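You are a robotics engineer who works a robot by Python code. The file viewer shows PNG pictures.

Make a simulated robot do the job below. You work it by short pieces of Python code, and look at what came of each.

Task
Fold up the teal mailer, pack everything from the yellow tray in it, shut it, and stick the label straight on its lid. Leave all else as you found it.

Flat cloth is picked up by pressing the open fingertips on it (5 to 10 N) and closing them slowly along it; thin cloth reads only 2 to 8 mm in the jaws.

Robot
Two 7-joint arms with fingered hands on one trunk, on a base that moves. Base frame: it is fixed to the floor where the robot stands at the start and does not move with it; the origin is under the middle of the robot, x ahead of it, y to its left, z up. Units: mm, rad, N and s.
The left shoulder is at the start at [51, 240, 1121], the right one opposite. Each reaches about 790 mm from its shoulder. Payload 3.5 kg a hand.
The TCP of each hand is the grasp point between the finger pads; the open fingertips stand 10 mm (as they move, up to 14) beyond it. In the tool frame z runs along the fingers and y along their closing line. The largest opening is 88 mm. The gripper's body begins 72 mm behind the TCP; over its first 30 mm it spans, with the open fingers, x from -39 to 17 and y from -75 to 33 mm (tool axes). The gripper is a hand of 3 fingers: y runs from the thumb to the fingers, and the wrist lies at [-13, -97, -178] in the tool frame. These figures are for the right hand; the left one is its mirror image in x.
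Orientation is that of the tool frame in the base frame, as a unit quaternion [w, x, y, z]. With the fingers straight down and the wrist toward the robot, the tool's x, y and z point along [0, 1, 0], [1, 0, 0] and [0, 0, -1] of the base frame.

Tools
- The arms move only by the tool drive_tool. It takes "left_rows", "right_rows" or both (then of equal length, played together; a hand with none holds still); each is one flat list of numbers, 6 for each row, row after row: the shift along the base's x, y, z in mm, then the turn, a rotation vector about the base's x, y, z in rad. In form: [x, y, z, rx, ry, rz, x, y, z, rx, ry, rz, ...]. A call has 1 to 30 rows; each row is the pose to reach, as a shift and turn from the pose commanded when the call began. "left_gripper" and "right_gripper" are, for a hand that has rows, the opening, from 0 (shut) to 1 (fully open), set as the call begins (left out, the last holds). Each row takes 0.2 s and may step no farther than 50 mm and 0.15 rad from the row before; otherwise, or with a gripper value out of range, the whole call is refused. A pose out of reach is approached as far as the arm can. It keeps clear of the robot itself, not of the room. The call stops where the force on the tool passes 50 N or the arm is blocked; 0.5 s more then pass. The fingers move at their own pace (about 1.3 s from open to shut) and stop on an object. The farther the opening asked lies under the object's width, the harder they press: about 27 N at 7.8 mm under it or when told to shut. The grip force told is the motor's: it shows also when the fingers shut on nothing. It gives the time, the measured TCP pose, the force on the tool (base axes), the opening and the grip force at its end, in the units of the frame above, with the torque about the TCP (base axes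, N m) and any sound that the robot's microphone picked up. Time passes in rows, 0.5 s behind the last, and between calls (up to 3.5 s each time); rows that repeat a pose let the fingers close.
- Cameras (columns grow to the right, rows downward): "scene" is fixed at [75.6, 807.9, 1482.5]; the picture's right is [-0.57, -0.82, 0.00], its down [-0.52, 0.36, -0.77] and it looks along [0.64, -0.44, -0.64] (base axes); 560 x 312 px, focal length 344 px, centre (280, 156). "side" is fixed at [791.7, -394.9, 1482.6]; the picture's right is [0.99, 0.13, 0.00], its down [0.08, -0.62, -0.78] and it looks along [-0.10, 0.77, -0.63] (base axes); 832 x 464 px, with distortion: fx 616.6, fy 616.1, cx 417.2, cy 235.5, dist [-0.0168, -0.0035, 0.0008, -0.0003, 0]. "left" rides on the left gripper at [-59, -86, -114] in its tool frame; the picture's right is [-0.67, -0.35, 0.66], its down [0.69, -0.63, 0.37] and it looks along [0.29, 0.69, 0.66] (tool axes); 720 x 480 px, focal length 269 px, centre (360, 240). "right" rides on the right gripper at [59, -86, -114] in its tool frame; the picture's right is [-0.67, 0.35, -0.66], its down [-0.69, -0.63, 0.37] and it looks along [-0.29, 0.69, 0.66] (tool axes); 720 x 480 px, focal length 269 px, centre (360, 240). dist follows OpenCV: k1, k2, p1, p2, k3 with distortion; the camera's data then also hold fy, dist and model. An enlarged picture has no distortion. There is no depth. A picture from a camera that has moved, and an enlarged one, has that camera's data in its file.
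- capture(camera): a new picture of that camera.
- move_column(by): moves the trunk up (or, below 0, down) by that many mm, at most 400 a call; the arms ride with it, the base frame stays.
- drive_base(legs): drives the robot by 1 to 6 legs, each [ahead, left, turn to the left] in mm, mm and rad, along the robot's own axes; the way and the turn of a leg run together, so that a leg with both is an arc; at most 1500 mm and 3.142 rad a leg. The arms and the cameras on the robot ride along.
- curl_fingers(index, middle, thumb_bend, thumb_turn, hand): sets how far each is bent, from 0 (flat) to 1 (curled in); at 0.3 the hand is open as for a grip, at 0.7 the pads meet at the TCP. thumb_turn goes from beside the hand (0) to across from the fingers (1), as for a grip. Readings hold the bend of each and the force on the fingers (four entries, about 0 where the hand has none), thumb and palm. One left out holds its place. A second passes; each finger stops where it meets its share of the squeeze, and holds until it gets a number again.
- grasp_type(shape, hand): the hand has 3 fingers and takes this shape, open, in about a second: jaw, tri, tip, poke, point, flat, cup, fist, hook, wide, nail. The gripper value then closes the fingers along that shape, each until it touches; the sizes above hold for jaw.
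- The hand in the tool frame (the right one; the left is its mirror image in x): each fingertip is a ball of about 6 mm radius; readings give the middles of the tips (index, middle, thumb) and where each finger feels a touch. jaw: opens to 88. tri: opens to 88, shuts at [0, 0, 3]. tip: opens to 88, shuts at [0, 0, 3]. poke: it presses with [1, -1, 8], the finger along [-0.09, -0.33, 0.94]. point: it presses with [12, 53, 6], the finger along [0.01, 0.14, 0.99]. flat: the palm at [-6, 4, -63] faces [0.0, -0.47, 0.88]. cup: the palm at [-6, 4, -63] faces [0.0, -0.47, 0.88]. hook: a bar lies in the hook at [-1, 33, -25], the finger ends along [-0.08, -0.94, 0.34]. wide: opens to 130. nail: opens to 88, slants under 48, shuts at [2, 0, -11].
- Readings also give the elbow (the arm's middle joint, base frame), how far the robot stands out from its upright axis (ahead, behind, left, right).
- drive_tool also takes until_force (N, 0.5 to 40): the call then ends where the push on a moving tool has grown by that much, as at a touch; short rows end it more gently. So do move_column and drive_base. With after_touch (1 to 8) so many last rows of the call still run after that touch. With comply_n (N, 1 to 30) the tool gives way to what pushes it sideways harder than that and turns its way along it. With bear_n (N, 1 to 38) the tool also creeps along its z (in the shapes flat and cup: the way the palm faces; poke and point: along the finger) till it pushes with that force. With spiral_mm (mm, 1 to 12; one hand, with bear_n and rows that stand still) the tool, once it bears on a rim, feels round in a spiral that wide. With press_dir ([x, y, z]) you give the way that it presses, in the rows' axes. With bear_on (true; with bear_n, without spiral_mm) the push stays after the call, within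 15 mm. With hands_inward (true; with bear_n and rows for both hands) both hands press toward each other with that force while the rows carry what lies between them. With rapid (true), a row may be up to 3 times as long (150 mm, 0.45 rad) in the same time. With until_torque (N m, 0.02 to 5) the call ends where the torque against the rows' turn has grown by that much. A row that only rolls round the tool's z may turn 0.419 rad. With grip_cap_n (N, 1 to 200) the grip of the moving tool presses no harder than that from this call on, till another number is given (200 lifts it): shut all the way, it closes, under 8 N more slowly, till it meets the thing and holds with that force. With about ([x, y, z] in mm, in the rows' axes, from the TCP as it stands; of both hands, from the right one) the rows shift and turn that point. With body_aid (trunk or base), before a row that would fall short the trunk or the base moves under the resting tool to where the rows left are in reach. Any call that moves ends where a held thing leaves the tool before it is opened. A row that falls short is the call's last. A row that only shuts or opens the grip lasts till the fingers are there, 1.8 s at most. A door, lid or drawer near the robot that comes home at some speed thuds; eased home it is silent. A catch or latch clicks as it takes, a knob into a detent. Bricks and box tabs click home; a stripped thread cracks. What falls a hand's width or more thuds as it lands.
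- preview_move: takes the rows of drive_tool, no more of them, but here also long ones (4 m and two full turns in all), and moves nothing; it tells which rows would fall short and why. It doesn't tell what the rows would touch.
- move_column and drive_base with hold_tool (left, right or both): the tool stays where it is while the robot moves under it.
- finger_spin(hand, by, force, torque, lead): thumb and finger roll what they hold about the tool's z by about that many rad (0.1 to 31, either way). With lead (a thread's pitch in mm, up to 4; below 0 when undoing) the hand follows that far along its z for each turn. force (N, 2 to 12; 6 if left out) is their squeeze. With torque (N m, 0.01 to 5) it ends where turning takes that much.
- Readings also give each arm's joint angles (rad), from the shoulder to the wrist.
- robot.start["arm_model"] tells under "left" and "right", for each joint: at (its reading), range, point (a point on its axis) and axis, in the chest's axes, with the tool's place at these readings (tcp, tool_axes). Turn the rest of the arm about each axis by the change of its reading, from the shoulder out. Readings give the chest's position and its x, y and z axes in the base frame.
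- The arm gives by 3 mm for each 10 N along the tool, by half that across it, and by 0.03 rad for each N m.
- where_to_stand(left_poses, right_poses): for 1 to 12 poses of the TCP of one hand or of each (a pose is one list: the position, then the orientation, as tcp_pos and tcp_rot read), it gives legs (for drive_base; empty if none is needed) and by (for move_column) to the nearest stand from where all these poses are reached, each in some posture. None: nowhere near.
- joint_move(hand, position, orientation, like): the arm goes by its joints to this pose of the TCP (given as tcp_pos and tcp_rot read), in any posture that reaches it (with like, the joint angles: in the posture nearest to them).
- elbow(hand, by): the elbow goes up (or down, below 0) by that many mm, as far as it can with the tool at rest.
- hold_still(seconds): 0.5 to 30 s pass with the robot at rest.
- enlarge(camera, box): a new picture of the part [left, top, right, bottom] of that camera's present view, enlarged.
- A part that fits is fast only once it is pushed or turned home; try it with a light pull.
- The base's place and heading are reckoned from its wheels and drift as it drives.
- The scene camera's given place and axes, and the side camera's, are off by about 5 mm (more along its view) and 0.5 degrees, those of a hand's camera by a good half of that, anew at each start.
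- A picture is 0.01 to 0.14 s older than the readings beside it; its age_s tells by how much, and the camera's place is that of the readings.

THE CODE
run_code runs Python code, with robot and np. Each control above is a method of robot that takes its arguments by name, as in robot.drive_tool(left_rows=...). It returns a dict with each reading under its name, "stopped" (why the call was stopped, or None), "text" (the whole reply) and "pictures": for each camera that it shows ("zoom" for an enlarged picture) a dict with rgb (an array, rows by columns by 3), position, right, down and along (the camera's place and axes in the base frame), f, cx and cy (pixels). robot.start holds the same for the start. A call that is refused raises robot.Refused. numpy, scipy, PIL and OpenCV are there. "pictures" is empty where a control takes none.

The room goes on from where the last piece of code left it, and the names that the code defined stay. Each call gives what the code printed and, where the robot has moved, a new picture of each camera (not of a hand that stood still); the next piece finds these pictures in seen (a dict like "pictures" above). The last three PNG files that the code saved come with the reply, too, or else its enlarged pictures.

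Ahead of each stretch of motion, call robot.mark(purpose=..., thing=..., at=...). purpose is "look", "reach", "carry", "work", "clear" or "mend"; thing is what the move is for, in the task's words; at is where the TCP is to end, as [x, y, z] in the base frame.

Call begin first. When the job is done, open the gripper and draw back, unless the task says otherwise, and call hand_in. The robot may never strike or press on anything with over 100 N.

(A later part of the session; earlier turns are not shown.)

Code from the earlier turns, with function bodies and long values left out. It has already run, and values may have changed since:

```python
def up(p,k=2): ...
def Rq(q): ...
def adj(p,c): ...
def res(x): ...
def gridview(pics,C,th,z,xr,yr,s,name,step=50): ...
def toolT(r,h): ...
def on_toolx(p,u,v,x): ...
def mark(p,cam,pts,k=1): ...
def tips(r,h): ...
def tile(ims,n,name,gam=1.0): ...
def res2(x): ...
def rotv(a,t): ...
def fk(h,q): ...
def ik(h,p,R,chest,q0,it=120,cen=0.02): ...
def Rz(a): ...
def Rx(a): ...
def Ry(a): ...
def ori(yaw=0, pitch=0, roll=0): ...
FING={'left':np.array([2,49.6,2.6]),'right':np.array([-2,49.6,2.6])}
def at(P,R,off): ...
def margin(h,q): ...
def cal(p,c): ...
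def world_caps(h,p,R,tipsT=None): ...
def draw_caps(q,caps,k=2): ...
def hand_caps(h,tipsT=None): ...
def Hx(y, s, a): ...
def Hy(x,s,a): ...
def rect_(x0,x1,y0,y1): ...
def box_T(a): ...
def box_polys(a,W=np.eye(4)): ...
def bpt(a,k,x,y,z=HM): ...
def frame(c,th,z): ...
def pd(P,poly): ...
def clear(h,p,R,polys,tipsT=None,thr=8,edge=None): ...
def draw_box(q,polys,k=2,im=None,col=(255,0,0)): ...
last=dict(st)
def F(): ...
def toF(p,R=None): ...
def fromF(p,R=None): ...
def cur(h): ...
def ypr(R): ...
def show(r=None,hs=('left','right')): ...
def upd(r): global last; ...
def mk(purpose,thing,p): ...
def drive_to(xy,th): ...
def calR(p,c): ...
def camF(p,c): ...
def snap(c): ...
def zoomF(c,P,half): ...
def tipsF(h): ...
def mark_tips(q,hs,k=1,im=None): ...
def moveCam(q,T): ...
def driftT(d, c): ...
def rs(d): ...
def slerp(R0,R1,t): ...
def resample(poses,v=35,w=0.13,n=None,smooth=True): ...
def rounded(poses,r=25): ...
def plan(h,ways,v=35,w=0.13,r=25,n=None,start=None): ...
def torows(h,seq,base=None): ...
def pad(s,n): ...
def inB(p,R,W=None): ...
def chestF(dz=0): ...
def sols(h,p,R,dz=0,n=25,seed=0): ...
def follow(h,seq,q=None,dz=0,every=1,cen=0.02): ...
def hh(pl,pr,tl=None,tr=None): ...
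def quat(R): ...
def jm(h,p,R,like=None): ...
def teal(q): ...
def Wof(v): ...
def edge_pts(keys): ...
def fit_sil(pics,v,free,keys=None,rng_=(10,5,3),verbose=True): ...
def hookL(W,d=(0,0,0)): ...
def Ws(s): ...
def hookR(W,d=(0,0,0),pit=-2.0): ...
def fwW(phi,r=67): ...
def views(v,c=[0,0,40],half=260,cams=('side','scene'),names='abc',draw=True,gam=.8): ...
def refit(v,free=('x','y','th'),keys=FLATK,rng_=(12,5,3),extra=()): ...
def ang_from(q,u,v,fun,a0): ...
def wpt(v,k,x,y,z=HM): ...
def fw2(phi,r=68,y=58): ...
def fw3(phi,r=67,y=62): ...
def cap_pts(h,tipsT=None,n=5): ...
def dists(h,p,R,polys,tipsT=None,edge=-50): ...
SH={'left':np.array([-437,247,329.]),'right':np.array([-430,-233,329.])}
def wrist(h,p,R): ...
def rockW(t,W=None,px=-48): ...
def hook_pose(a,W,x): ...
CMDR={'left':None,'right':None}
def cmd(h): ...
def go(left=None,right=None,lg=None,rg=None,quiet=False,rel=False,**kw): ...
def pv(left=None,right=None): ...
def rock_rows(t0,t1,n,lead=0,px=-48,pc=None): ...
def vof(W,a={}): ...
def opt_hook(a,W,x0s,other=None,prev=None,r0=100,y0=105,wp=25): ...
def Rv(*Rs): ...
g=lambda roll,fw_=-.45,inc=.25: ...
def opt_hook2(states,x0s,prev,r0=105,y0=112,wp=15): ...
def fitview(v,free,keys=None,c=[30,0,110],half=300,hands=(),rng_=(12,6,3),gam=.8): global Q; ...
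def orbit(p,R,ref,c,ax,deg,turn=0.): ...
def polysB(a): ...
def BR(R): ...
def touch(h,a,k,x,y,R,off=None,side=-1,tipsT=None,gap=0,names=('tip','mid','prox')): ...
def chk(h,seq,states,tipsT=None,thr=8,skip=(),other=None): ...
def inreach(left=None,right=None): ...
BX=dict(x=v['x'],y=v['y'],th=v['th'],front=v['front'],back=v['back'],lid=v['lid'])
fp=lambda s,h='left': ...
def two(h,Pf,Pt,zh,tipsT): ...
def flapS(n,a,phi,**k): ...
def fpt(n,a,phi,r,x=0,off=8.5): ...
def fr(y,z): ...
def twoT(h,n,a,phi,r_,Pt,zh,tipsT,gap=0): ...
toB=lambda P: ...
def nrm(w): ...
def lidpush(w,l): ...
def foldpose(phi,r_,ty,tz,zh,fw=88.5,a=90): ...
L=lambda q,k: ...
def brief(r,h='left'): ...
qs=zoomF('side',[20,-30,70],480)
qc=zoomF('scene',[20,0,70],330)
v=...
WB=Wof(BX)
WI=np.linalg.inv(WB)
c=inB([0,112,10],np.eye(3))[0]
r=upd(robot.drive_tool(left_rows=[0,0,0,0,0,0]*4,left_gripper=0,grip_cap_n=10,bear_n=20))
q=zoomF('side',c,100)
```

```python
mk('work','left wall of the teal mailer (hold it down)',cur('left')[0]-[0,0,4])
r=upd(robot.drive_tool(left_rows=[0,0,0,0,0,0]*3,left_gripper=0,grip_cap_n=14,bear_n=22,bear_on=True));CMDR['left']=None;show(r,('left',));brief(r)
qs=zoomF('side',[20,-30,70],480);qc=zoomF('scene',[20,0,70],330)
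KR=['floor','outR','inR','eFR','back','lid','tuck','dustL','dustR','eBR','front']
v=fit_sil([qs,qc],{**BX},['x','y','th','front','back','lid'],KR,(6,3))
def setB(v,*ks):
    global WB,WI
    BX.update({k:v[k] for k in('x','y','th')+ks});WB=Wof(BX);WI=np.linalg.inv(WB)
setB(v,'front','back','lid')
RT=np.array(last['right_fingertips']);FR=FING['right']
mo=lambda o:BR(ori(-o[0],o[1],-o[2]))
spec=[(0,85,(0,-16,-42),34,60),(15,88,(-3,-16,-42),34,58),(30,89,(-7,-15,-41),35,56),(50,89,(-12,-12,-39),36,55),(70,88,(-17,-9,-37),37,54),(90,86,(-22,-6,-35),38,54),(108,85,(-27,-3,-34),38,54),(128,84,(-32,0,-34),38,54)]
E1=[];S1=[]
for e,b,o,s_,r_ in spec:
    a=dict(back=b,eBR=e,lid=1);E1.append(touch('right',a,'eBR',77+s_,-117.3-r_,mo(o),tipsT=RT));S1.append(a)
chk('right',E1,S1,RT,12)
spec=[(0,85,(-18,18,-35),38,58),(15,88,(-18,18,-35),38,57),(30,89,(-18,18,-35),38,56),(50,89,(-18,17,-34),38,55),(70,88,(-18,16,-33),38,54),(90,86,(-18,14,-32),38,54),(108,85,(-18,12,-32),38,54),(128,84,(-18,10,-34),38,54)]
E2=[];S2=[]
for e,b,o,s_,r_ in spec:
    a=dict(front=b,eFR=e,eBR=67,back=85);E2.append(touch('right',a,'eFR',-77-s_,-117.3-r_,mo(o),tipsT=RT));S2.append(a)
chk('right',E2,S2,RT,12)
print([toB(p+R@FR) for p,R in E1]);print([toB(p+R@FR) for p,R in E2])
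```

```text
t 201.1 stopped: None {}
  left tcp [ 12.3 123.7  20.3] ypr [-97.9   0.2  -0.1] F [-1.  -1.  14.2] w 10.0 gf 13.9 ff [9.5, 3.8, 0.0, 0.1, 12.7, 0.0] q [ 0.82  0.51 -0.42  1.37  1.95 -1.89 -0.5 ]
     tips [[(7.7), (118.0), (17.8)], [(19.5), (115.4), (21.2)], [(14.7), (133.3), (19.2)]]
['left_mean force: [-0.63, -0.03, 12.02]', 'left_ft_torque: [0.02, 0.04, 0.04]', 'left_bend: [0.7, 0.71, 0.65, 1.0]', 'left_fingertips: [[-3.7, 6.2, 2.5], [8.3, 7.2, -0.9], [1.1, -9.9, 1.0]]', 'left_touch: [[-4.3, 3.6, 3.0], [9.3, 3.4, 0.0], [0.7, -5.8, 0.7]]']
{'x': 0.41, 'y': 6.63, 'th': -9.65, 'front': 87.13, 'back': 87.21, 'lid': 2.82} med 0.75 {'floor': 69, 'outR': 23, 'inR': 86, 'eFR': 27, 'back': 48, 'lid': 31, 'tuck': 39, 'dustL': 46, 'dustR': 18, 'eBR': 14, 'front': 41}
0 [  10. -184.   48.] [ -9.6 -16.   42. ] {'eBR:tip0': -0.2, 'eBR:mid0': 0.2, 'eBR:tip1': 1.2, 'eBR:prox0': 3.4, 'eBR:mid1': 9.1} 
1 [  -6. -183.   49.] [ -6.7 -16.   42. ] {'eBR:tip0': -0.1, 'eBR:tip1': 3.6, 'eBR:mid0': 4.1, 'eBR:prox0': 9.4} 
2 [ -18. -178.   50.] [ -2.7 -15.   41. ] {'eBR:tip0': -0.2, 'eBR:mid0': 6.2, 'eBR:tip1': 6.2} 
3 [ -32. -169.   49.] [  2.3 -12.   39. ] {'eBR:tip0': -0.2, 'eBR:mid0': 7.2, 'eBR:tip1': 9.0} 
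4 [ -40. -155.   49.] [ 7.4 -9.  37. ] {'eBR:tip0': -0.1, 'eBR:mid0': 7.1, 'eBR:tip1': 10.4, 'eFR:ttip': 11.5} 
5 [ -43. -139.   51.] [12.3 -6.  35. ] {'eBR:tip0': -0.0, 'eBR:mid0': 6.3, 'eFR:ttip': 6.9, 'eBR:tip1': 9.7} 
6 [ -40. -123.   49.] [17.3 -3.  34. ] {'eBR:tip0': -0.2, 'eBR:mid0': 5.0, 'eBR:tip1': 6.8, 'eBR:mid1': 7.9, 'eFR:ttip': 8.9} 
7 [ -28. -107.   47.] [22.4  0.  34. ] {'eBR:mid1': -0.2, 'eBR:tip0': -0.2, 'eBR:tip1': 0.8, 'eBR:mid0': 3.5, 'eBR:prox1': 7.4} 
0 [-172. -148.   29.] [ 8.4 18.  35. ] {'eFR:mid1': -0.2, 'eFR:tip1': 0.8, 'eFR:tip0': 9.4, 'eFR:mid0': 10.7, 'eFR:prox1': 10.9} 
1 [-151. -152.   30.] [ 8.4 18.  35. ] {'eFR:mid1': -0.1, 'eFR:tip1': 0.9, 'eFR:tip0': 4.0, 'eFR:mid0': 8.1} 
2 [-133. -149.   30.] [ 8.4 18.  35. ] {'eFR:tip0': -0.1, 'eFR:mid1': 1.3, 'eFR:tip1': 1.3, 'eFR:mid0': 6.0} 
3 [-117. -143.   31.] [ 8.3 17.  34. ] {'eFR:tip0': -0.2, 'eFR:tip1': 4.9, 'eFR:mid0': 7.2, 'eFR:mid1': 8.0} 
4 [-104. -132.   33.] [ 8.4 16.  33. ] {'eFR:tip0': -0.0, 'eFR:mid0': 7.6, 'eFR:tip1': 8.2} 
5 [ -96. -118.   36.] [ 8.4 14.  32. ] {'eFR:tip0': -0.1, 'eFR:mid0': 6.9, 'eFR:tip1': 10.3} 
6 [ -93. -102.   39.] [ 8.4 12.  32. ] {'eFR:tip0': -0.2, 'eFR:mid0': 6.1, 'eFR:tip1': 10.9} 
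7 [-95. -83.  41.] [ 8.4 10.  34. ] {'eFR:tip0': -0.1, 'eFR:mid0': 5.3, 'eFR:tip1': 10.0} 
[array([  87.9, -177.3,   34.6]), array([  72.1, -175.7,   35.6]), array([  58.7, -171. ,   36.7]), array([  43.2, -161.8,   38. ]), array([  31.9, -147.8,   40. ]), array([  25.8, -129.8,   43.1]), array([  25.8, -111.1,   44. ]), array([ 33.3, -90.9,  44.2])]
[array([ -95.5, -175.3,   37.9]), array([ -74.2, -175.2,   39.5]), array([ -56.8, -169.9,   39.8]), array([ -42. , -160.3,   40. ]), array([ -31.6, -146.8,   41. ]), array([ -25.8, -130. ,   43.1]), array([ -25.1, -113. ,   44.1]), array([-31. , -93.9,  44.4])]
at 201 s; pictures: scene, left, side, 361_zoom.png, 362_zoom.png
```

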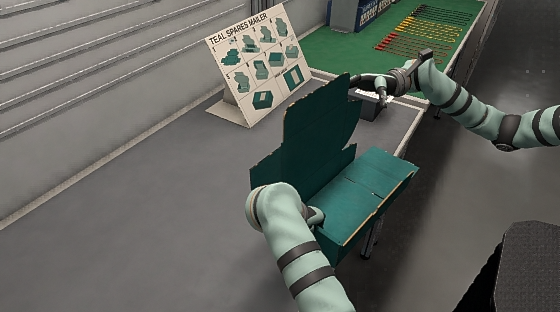

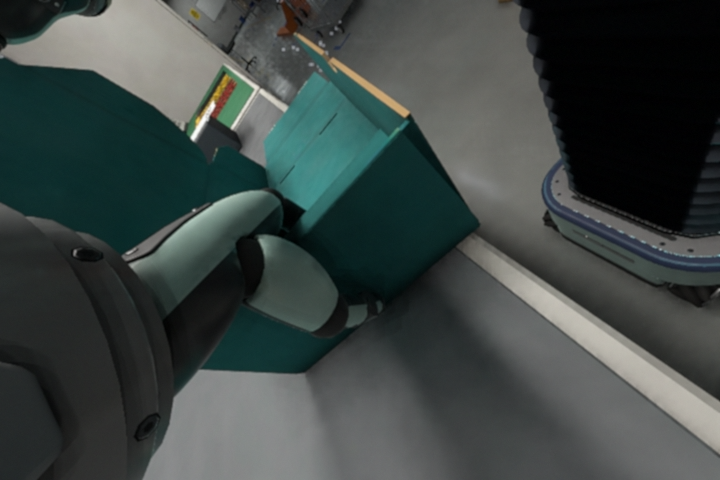

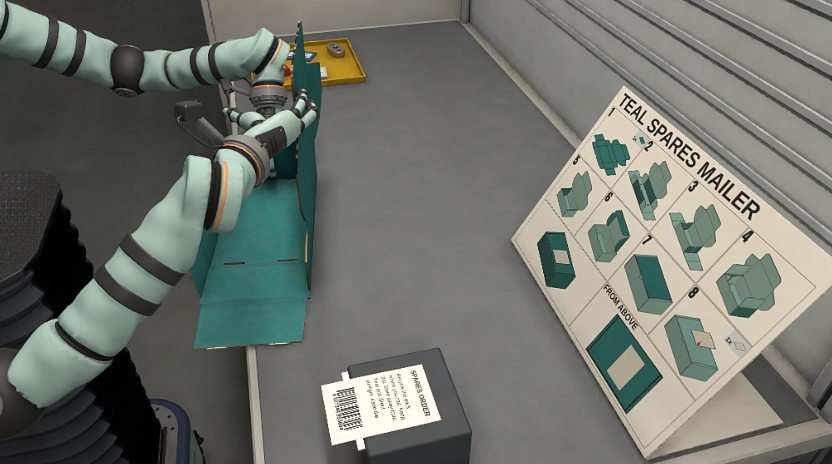

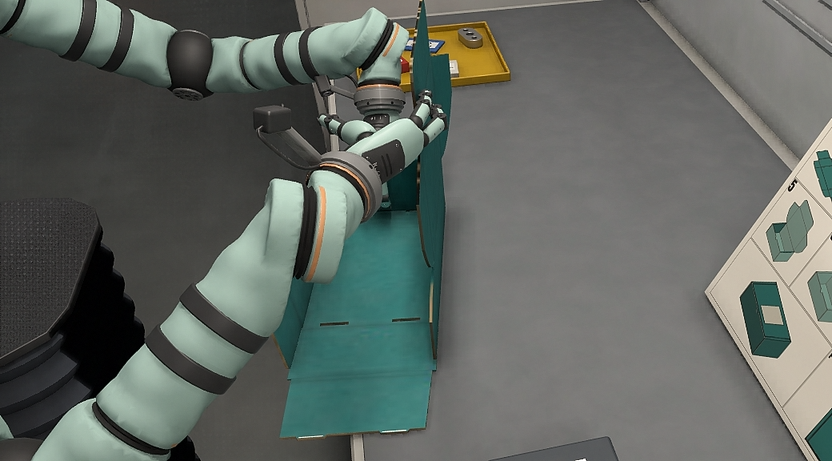

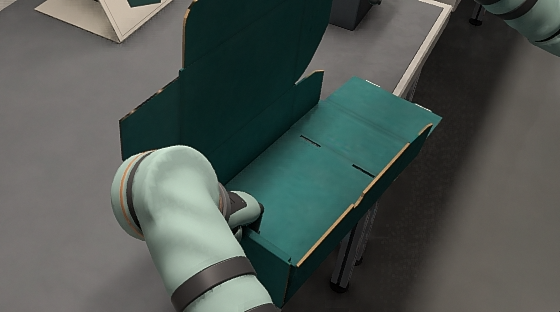

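```python
RO=lambda *o:BR(ori(*o))
spec=[(0,85,(0,-16,42),34,60),(15,88,(5,-16,41),34,58),(30,89,(12,-14,39),35,56),(50,89,(22,-10,35),37,55),(70,88,(32,-5,30),39,54),(90,86,(42,0,25),41,54),(108,85,(50,4,21),42,54),(128,84,(58,8,17),43,54)]
E1=[];S1=[]
for e,b,o,s_,r_ in spec:
    a=dict(back=b,eBR=e,lid=1);E1.append(touch('right',a,'eBR',77+s_,-117.3-r_,RO(*o),tipsT=RT));S1.append(a)
chk('right',E1,S1,RT,10)
spec=[(0,85,(80,12,0),46,58),(15,88,(80,12,0),46,57),(30,89,(80,12,1),46,56),(50,89,(80,12,2),46,55),(70,88,(79,12,3),46,54),(90,86,(78,12,4),46,54),(108,85,(77,12,5),46,54),(128,84,(76,12,6),46,54)]
E2=[];S2=[]
for e,b,o,s_,r_ in spec:
    a=dict(front=b,eFR=e,eBR=67,back=85);E2.append(touch('right',a,'eFR',-77-s_,-117.3-r_,RO(*o),tipsT=RT));S2.append(a)
chk('right',E2,S2,RT,10)
BP=lambda p:inB(p,np.eye(3))[0]
pr,Rr=cur('right');ex=WB[:3,0];ey=WB[:3,1]
e0=touch('right',dict(back=84,lid=0),'eBR',77+34,-117.3-62,RO(0,-16,42),tipsT=RT,gap=6)
ways=[(pr+ex*24-ey*45,slerp(Rr,e0[1],.1)),at(BP([112,-195,225]),slerp(Rr,e0[1],.3),FR),at(BP([108,-205,110]),slerp(Rr,e0[1],.75),FR),e0]
sA=plan('right',ways,v=30,w=.13,r=30);chk('right',sA,[dict(back=85,lid=1)]*len(sA),RT,10)
e1=touch('right',dict(front=84),'eFR',-77-46,-117.3-58,RO(80,12,0),tipsT=RT,gap=5)
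T1=[at(BP([12,-140,50]),RO(62,9,13),FR),at(BP([-25,-185,52]),RO(68,10,8),FR),at(BP([-72,-212,50]),RO(75,11,3),FR),at(BP([-101,-205,48]),RO(79,12,1),FR),e1]
sT=plan('right',T1,v=26,w=.12,r=16,start=E1[-1]);chk('right',sT,[dict(eBR=67,back=85,front=85)]*len(sT),RT,10)
sE1=resample([e0]+E1,16,.12);sE2=resample([e1]+E2,16,.1);print(len(sA),len(sE1),len(sT),len(sE2))
print([round(np.linalg.norm(wrist('right',*s)-SH['right'])) for s in sT+sE2])
inreach(right=sA[1::2]+E1[1::2]+sT[1::2]+E2[1::2]);q=follow('right',sA+sE1+sT+sE2,every=4)
```

```text
0 [  10. -184.   48.] [ -9.6 -16.   42. ] {'eBR:tip0': -0.2, 'eBR:mid0': 0.2, 'eBR:tip1': 1.2, 'eBR:prox0': 3.4, 'eBR:mid1': 9.1} 
1 [  -5. -184.   49.] [ -4.7 -16.   41. ] {'eBR:tip0': -0.0, 'eBR:tip1': 4.0, 'eBR:mid0': 4.3, 'eBR:prox0': 9.9} 
2 [ -17. -182.   49.] [  2.3 -14.   39. ] {'eBR:tip0': -0.1, 'eBR:mid0': 6.2, 'eBR:tip1': 7.1} 
3 [ -30. -176.   49.] [ 12.3 -10.   35. ] {'eBR:tip0': -0.1, 'eBR:mid0': 6.7} 
4 [ -38. -165.   49.] [22.3 -5.  30. ] {'eBR:tip0': -0.0, 'eBR:mid0': 5.5} 
5 [ -38. -151.   49.] [32.4  0.  25. ] {'eBR:tip0': -0.2, 'eBR:mid0': 3.8, 'eBR:tip1': 8.3, 'eBR:mid1': 8.8} 
6 [ -31. -136.   48.] [40.4  4.  21. ] {'eBR:tip0': -0.1, 'eBR:mid1': 1.1, 'eBR:tip1': 2.1, 'eBR:mid0': 3.2, 'eBR:prox1': 8.7} 
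7 [ -20. -126.   46.] [48.3  8.  17. ] {'eBR:mid1': -0.1, 'eBR:tip1': 0.9, 'eBR:prox1': 6.3, 'eBR:tip0': 6.6, 'eBR:mid0': 9.5} 
0 [-146. -195.   38.] [70.4 12.   0. ] {'eFR:mid1': -0.0, 'eFR:tip1': 1.8, 'eFR:prox1': 9.5} 
1 [-127. -200.   40.] [70.4 12.   0. ] {'eFR:mid1': -0.0, 'eFR:tip1': 1.0} 
2 [-111. -200.   40.] [70.4 12.   1. ] {'eFR:mid1': -0.2, 'eFR:tip1': 0.8} 
3 [ -91. -193.   40.] [70.4 12.   2. ] {'eFR:mid1': -0.1, 'eFR:tip1': 0.9} 
4 [ -76. -179.   41.] [69.3 12.   3. ] {'eFR:mid1': -0.2, 'eFR:tip1': 0.8, 'eFR:tip0': 6.9} 
5 [ -67. -159.   43.] [68.4 12.   4. ] {'eFR:mid1': -0.0, 'eFR:tip1': 1.0, 'eFR:tip0': 1.1, 'eFR:mid0': 4.5} 
6 [ -66. -142.   44.] [67.4 12.   5. ] {'eFR:tip0': -0.0, 'eFR:mid0': 3.4, 'eFR:mid1': 4.6, 'eFR:tip1': 5.6} 
7 [ -69. -124.   45.] [66.4 12.   6. ] {'eFR:tip0': -0.2, 'eFR:mid0': 3.0, 'eFR:tip1': 9.8} 
0 [  37. -115.  253.] [10.9  3.9 84.8] {'tuck:tip0': -0.5, 'tuck:tip1': 1.4, 'tuck:mid0': 3.4} 
1 [  41. -143.  250.] [ 2.9 -4.1 82.1] {} 
2 [  38. -170.  243.] [-1.3 -8.2 78.9] {} 
3 [  32. -196.  233.] [ -3.8 -10.7  75.5] {} 
4 [  29. -212.  211.] [ -5.9 -12.7  70.4] {} 
5 [  27. -214.  183.] [ -7.2 -13.9  65. ] {} 
6 [  26. -216.  155.] [ -8.1 -14.7  59.7] {} 
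7 [  24. -215.  127.] [ -8.7 -15.2  54.6] {} 
8 [  22. -208.   99.] [ -9.1 -15.6  50.1] {} 
9 [  19. -198.   73.] [ -9.4 -15.8  46. ] {'eBR:tip0': 9.2} 
10 [  16. -187.   47.] [ -9.6 -16.   42. ] {'eBR:tip0': 6.7, 'eBR:mid0': 7.0, 'eBR:tip1': 8.0, 'eBR:prox0': 9.3} 
0 [ -31. -147.   46.] [50.2  8.5 15.2] {'eBR:mid1': 2.8, 'eBR:prox1': 2.9} 
1 [ -43. -167.   45.] [52.1  8.9 13.3] {'eBR:mid1': -8.1, 'eBR:tip1': -4.2, 'eBR:mid0': 2.2, 'eBR:tip0': 3.7, 'eBR:prox1': 5.2} 
2 [ -57. -185.   46.] [54.4  9.4 11.3] {'eBR:mid1': 3.1, 'eBR:tip1': 4.1} 
3 [ -74. -202.   46.] [56.9  9.8  9.3] {} 
4 [ -92. -216.   46.] [59.7 10.2  7.1] {} 
5 [-113. -226.   44.] [62.9 10.7  4.8] {} 
6 [-135. -231.   42.] [66.4 11.3  2.5] {} 
7 [-152. -217.   40.] [69.4 12.   0.8] {'eFR:mid1': 3.6, 'eFR:tip1': 4.6} 
8 [-152. -194.   37.] [70.4 12.   0. ] {'eFR:mid1': 6.0, 'eFR:tip1': 7.9} 
11 10 9 9
[388, 379, 368, 357, 345, 332, 318, 303, 296, 309, 323, 338, 351, 359, 363, 365, 364, 360]
preview 17 ['every row is in reach']
   0 [ 0.61  0.55 -0.07  1.75  1.88 -1.08  1.09] m 0.76 err 0 elb [-277. -376.  115.]
   4 [ 0.56  0.63  0.13  1.68  1.99 -1.49  1.11] m 0.83 err 0 elb [-295. -404.  122.]
   8 [ 0.5   0.72 -0.1   1.7   1.73 -1.41  1.06] m 0.81 err 0 elb [-313. -422.  124.]
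   12 [ 0.5   0.81 -0.33  1.77  1.65 -1.32  1.02] m 0.74 err 0 elb [-317. -438.  138.]
   16 [ 0.56  0.88 -0.47  1.87  1.66 -1.28  0.72] m 0.65 err 0 elb [-307. -449.  158.]
   20 [ 0.64  0.8  -0.54  1.8   1.65 -1.21  0.28] m 0.72 err 0 elb [-283. -426.  152.]
   24 [ 0.4   1.01 -0.38  1.97  1.81 -1.18 -0.04] m 0.54 err 0 elb [-352. -480.  169.]
   28 [ 0.1   1.09 -0.22  2.2   1.87 -1.15 -0.36] m 0.32 err 0 elb [-425. -501.  175.]
   32 [ 0.31  1.03 -0.35  2.06  1.87 -1.18 -0.33] m 0.46 err 0 elb [-374. -486.  167.]
   36 [ 0.5   0.9  -0.46  1.94  1.8  -1.23 -0.18] m 0.57 err 0 elb [-323. -454.  153.]
   38 [ 0.55  0.86 -0.53  1.96  1.71 -1.19 -0.05] m 0.55 err 0 elb [-309. -443.  150.]
at 201 s; pictures: scene, side
```

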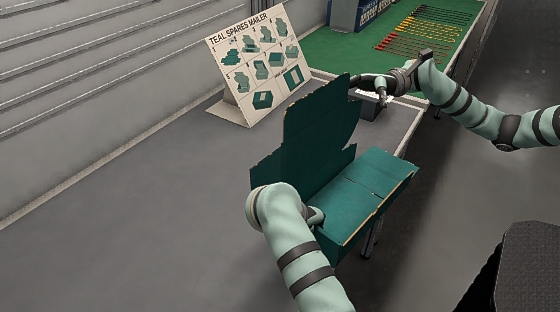

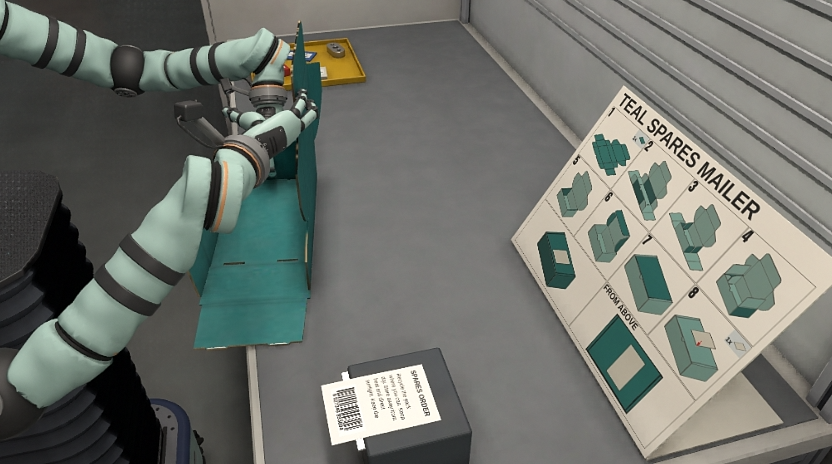

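```python
mk('reach','back-right ear of the teal mailer',e0[0]);r=go(right=sA)
v=fitview({**BX,'back':85,'lid':1},['x','y','th','front','back','lid'],KR,c=[10,0,70],half=350,rng_=(10,5,3))
```

```text
rows 11 ['left_touch: [[-5.8, 3.3, 4.4], [8.7, 2.9, 0.8], [0.6, -7.2, 2.5]]']
t 203.8 stopped: None {}
  left tcp [ 14.2 121.6  11.9] ypr [-97.4   0.2  -0.1] F [-0.8  1.2 21.4] w 9.4 gf 13.8 ff [16.1, 1.9, 0.1, 0.0, 15.0, 2.7] q [ 0.82  0.5  -0.42  1.35  1.93 -1.87 -0.52]
     tips [[(7.1), (116.5), (9.2)], [(22.6), (113.4), (10.8)], [(16.3), (131.7), (10.2)]]
  right tcp [  14.7 -188.2   45.7] ypr [ -9.  -15.9  42. ] F [-0.4  0.1 -0.6] w 89.5 gf 0.1 ff [0.0, 0.1, 0.0, 0.0, 0.1, 0.0] q [ 0.52  0.81 -0.34  1.72  1.58 -1.24  1.08]
     tips [[(63.2), (-181.7), (37.7)], [(62.1), (-191.1), (27.4)], [(-34.7), (-189.1), (54.8)]]
{'x': 0.17, 'y': 5.53, 'th': -9.57, 'front': 85.96, 'back': 82.49, 'lid': 0.67} med 0.81 {'floor': 75, 'outR': 21, 'inR': 38, 'eFR': 17, 'back': 44, 'lid': 55, 'tuck': 14, 'dustR': 25, 'eBR': 18, 'front': 70, 'dustL': 3}
at 204 s; pictures: scene, right, left, side, a.png, b.png
```

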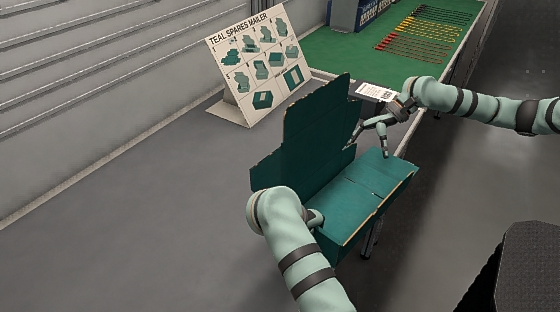

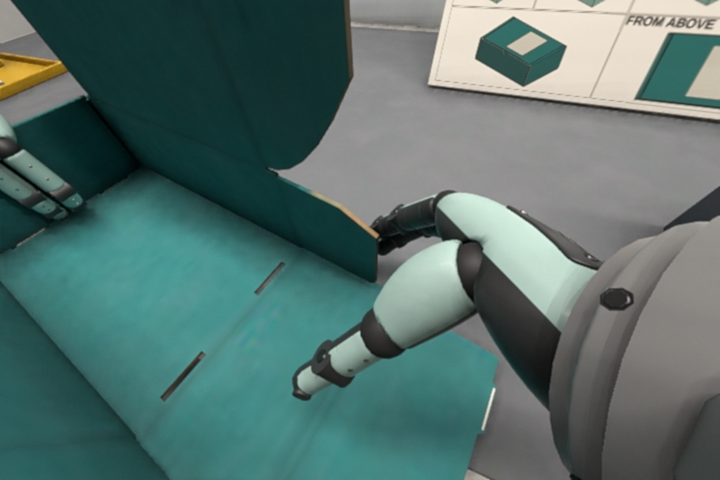

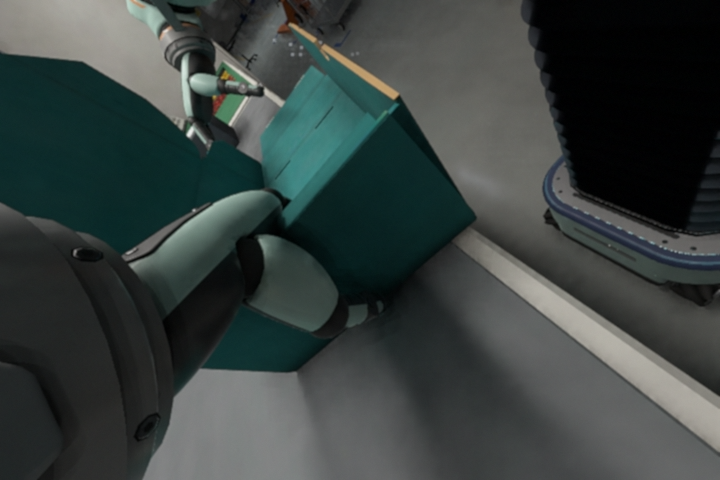

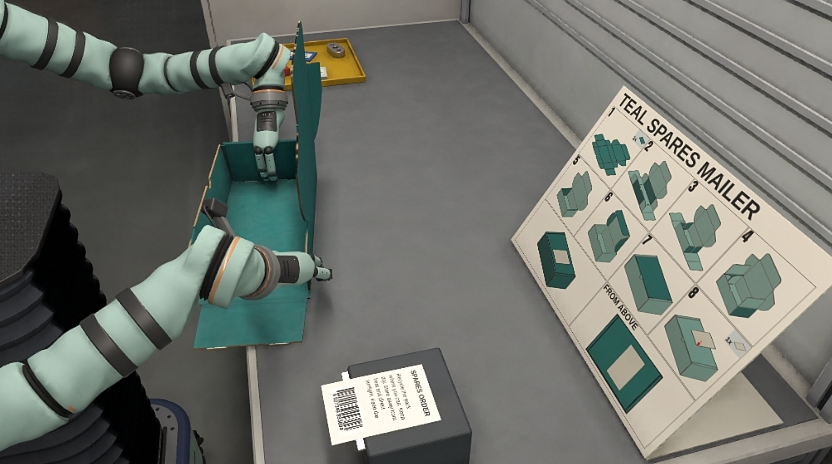

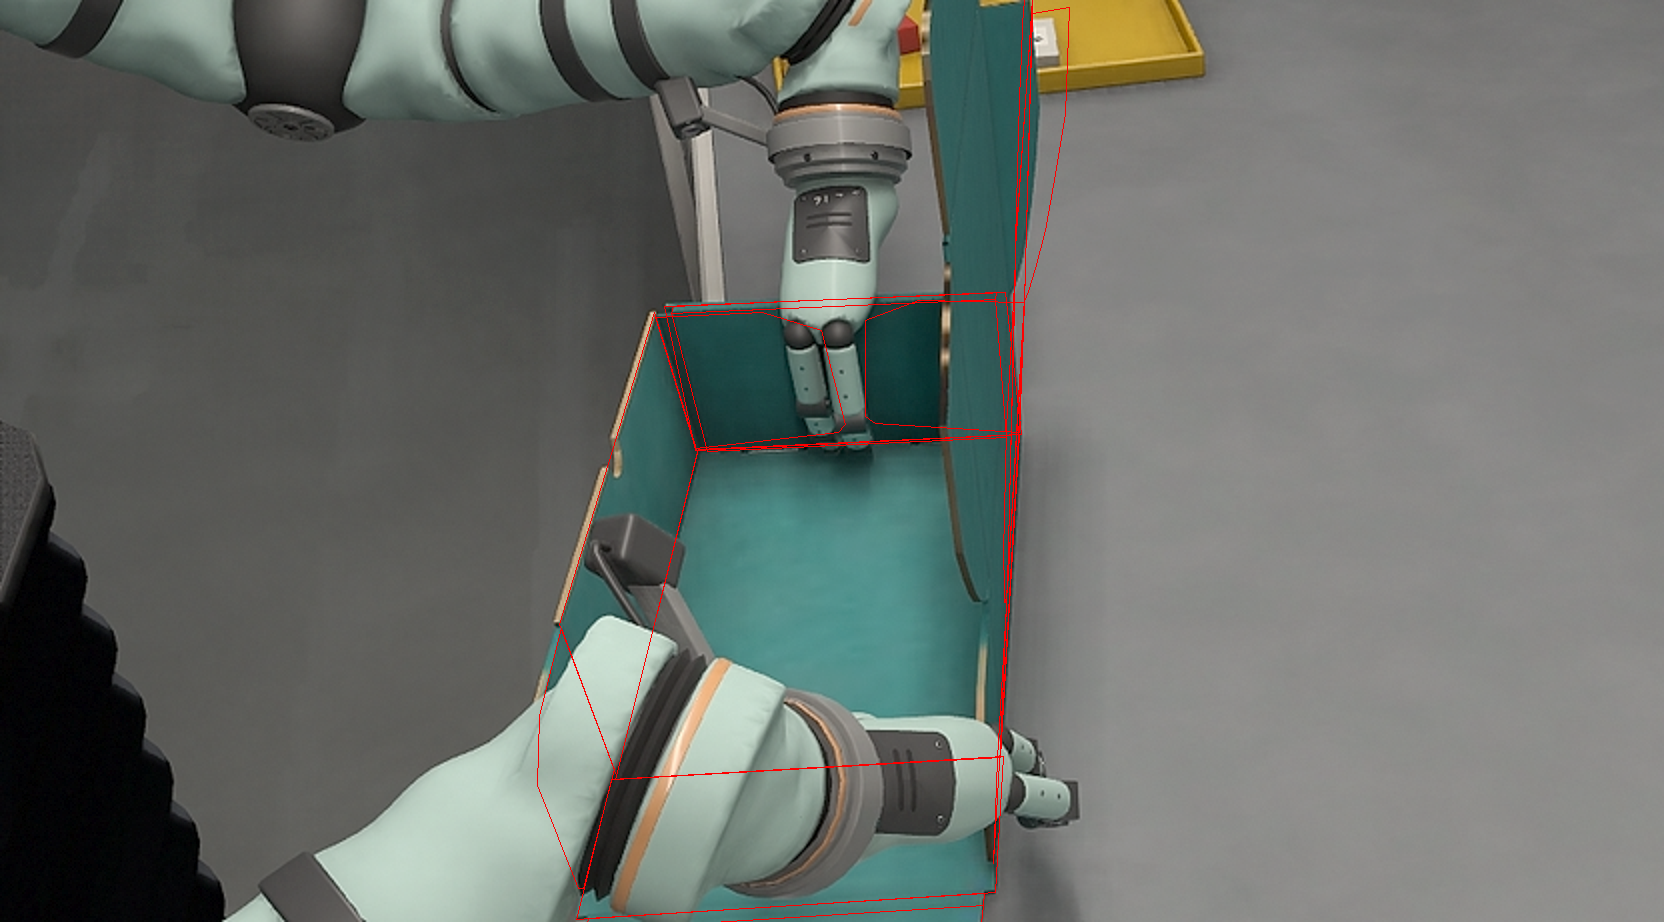

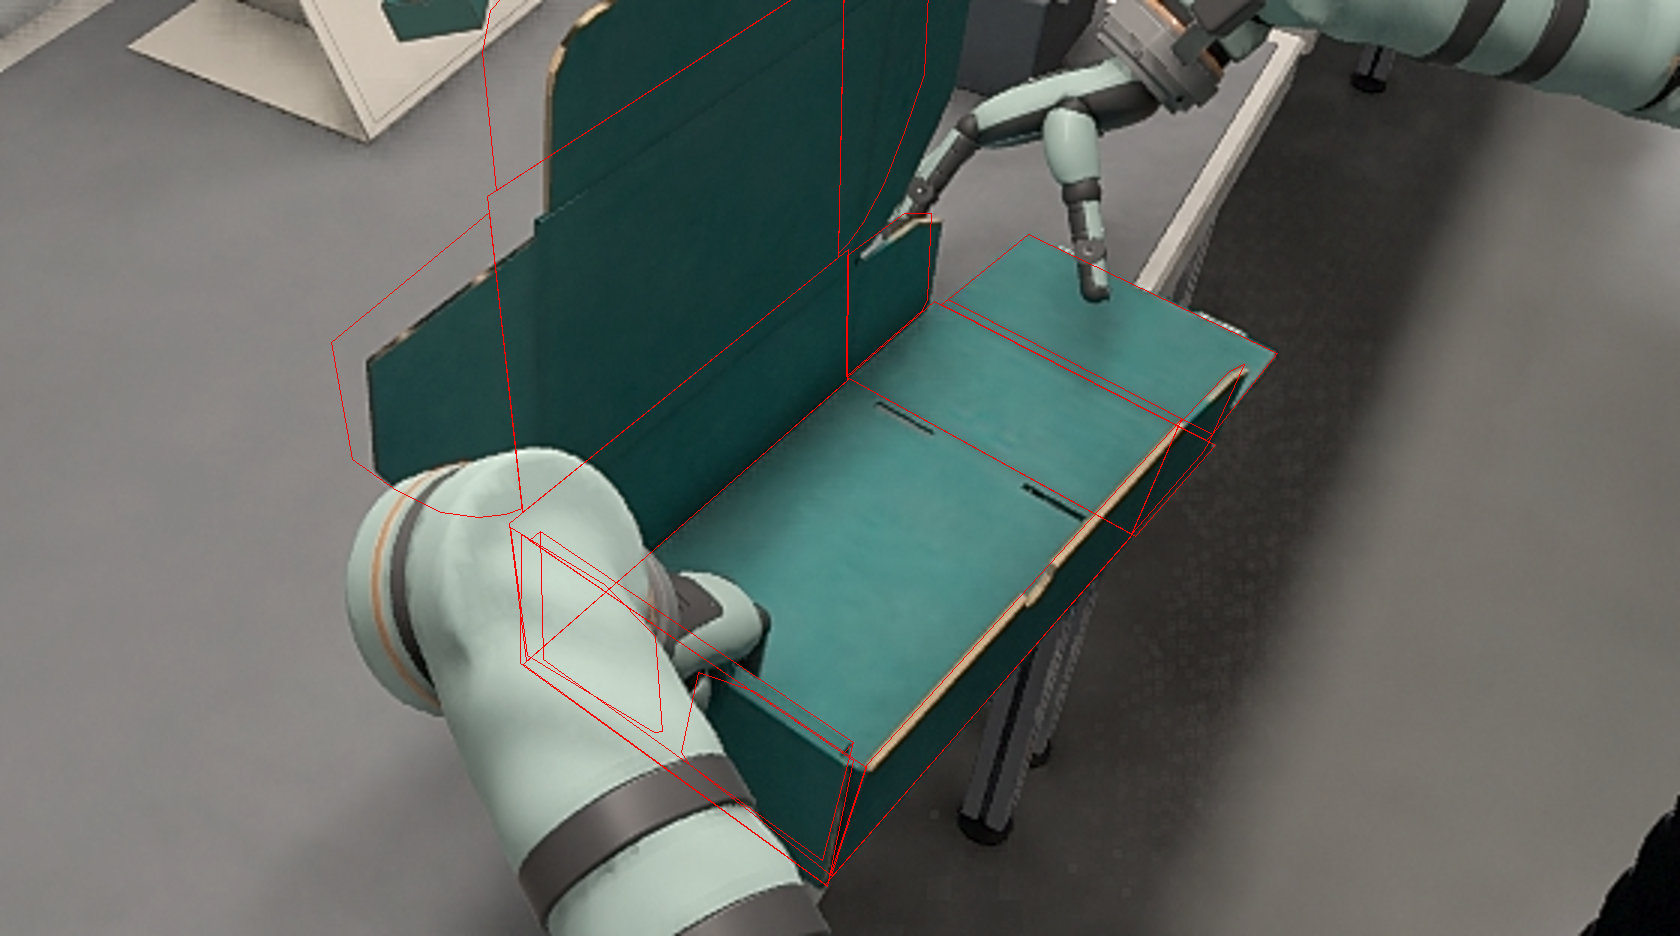

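```python
BX.update(x=0.3,y=5.7,th=-9.6,back=88,lid=2.5,front=86);WB=Wof(BX);WI=np.linalg.inv(WB)
spec=[(0,(0,-16,42),34,60),(15,(5,-16,41),34,58),(30,(12,-14,39),35,56),(50,(22,-10,35),37,55),(70,(32,-5,30),39,54),(90,(42,0,25),41,54),(108,(50,4,21),42,54),(128,(58,8,17),43,54)]
E1=[touch('right',dict(back=88,eBR=e),'eBR',77+s_,-117.3-r_,RO(*o),tipsT=RT) for e,o,s_,r_ in spec]
spec=[(0,(80,12,0),46,58),(15,(80,12,0),46,57),(30,(80,12,1),46,56),(50,(80,12,2),46,55),(70,(79,12,3),46,54),(90,(78,12,4),46,54),(108,(77,12,5),46,54),(128,(76,12,6),46,54)]
E2=[touch('right',dict(front=87,eFR=e),'eFR',-77-s_,-117.3-r_,RO(*o),tipsT=RT) for e,o,s_,r_ in spec]
e1=touch('right',dict(front=85),'eFR',-77-46,-117.3-58,RO(80,12,0),tipsT=RT,gap=5)
T1=[at(BP([14,-142,48]),RO(62,9,13),FR),at(BP([-22,-185,51]),RO(68,10,8),FR),at(BP([-70,-214,50]),RO(75,11,3),FR),at(BP([-102,-208,48]),RO(79,12,1),FR),e1]
sE1=resample([cur('right')]+E1,16,.12);sT=plan('right',T1,v=26,w=.12,r=16,start=E1[-1]);sE2=resample([e1]+E2,16,.1)
if inreach(right=sE1+sT+sE2):
    mk('work','back-right ear of the teal mailer',E1[-1][0]);r=go(right=sE1,quiet=True);print(last['right_finger forces'])
    mk('reach','front-right ear of the teal mailer',e1[0]);r=go(right=sT,quiet=True)
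    mk('work','front-right ear of the teal mailer',E2[-1][0]);r=go(right=sE2)
    v=fitview({**BX,'eBR':67,'eFR':128},['x','y','th','front'],['floor','outR','inR','front','outL'],c=[0,-60,50],half=300,rng_=(6,3))
```

```text
preview 27 ['every row is in reach']
rows 9 ['left_touch: [[-5.7, 4.4, 5.4], [9.3, 2.7, 0.9], [1.1, -7.3, 2.4]]', 'right_touch: [-, [-9.3, 61.6, -8.2], -]']
[0.1, 1.1, 0.1, 0.0, 0.1, 0.1]
rows 9 ['left_touch: [[-5.7, 4.3, 4.7], [9.4, 3.0, 1.0], [1.4, -7.5, 2.9]]']
rows 9 ['left_touch: [[-5.3, 3.9, 4.7], [9.1, 2.7, 1.3], [1.6, -6.9, 2.0]]', 'right_touch: [[8.0, 54.7, 5.4], -, -]']
t 211.3 stopped: None {}
  left tcp [ 14.  121.4  11.7] ypr [-97.4   0.2  -0.1] F [ 1.4 -0.7 22.7] w 9.4 gf 13.8 ff [21.0, 1.8, 0.1, 0.0, 14.7, 3.0] q [ 0.82  0.5  -0.42  1.35  1.93 -1.87 -0.52]
     tips [[(7.9), (117.1), (9.9)], [(22.5), (113.3), (10.6)], [(16.7), (132.1), (9.8)]]
  right tcp [ -67.2 -126.9   42.2] ypr [66.9 12.   5.9] F [-0.4 -1.1 -0.6] w 87.7 gf 0.0 ff [0.8, 0.0, 0.1, 0.1, 0.0, 0.0] q [ 0.48  0.75 -0.4   1.95  1.72 -1.35 -0.06]
     tips [[(-52.6), (-81.8), (49.7)], [(-37.7), (-84.3), (49.2)], [(-87.2), (-171.5), (30.5)]]
{'x': 0.75, 'y': 7.58, 'th': -9.89, 'front': 85.39} med 0.39 {'floor': 70, 'outR': 32, 'inR': 47, 'front': 57, 'outL': 26}
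at 211 s; pictures: scene, right, side, a.png, b.png
```

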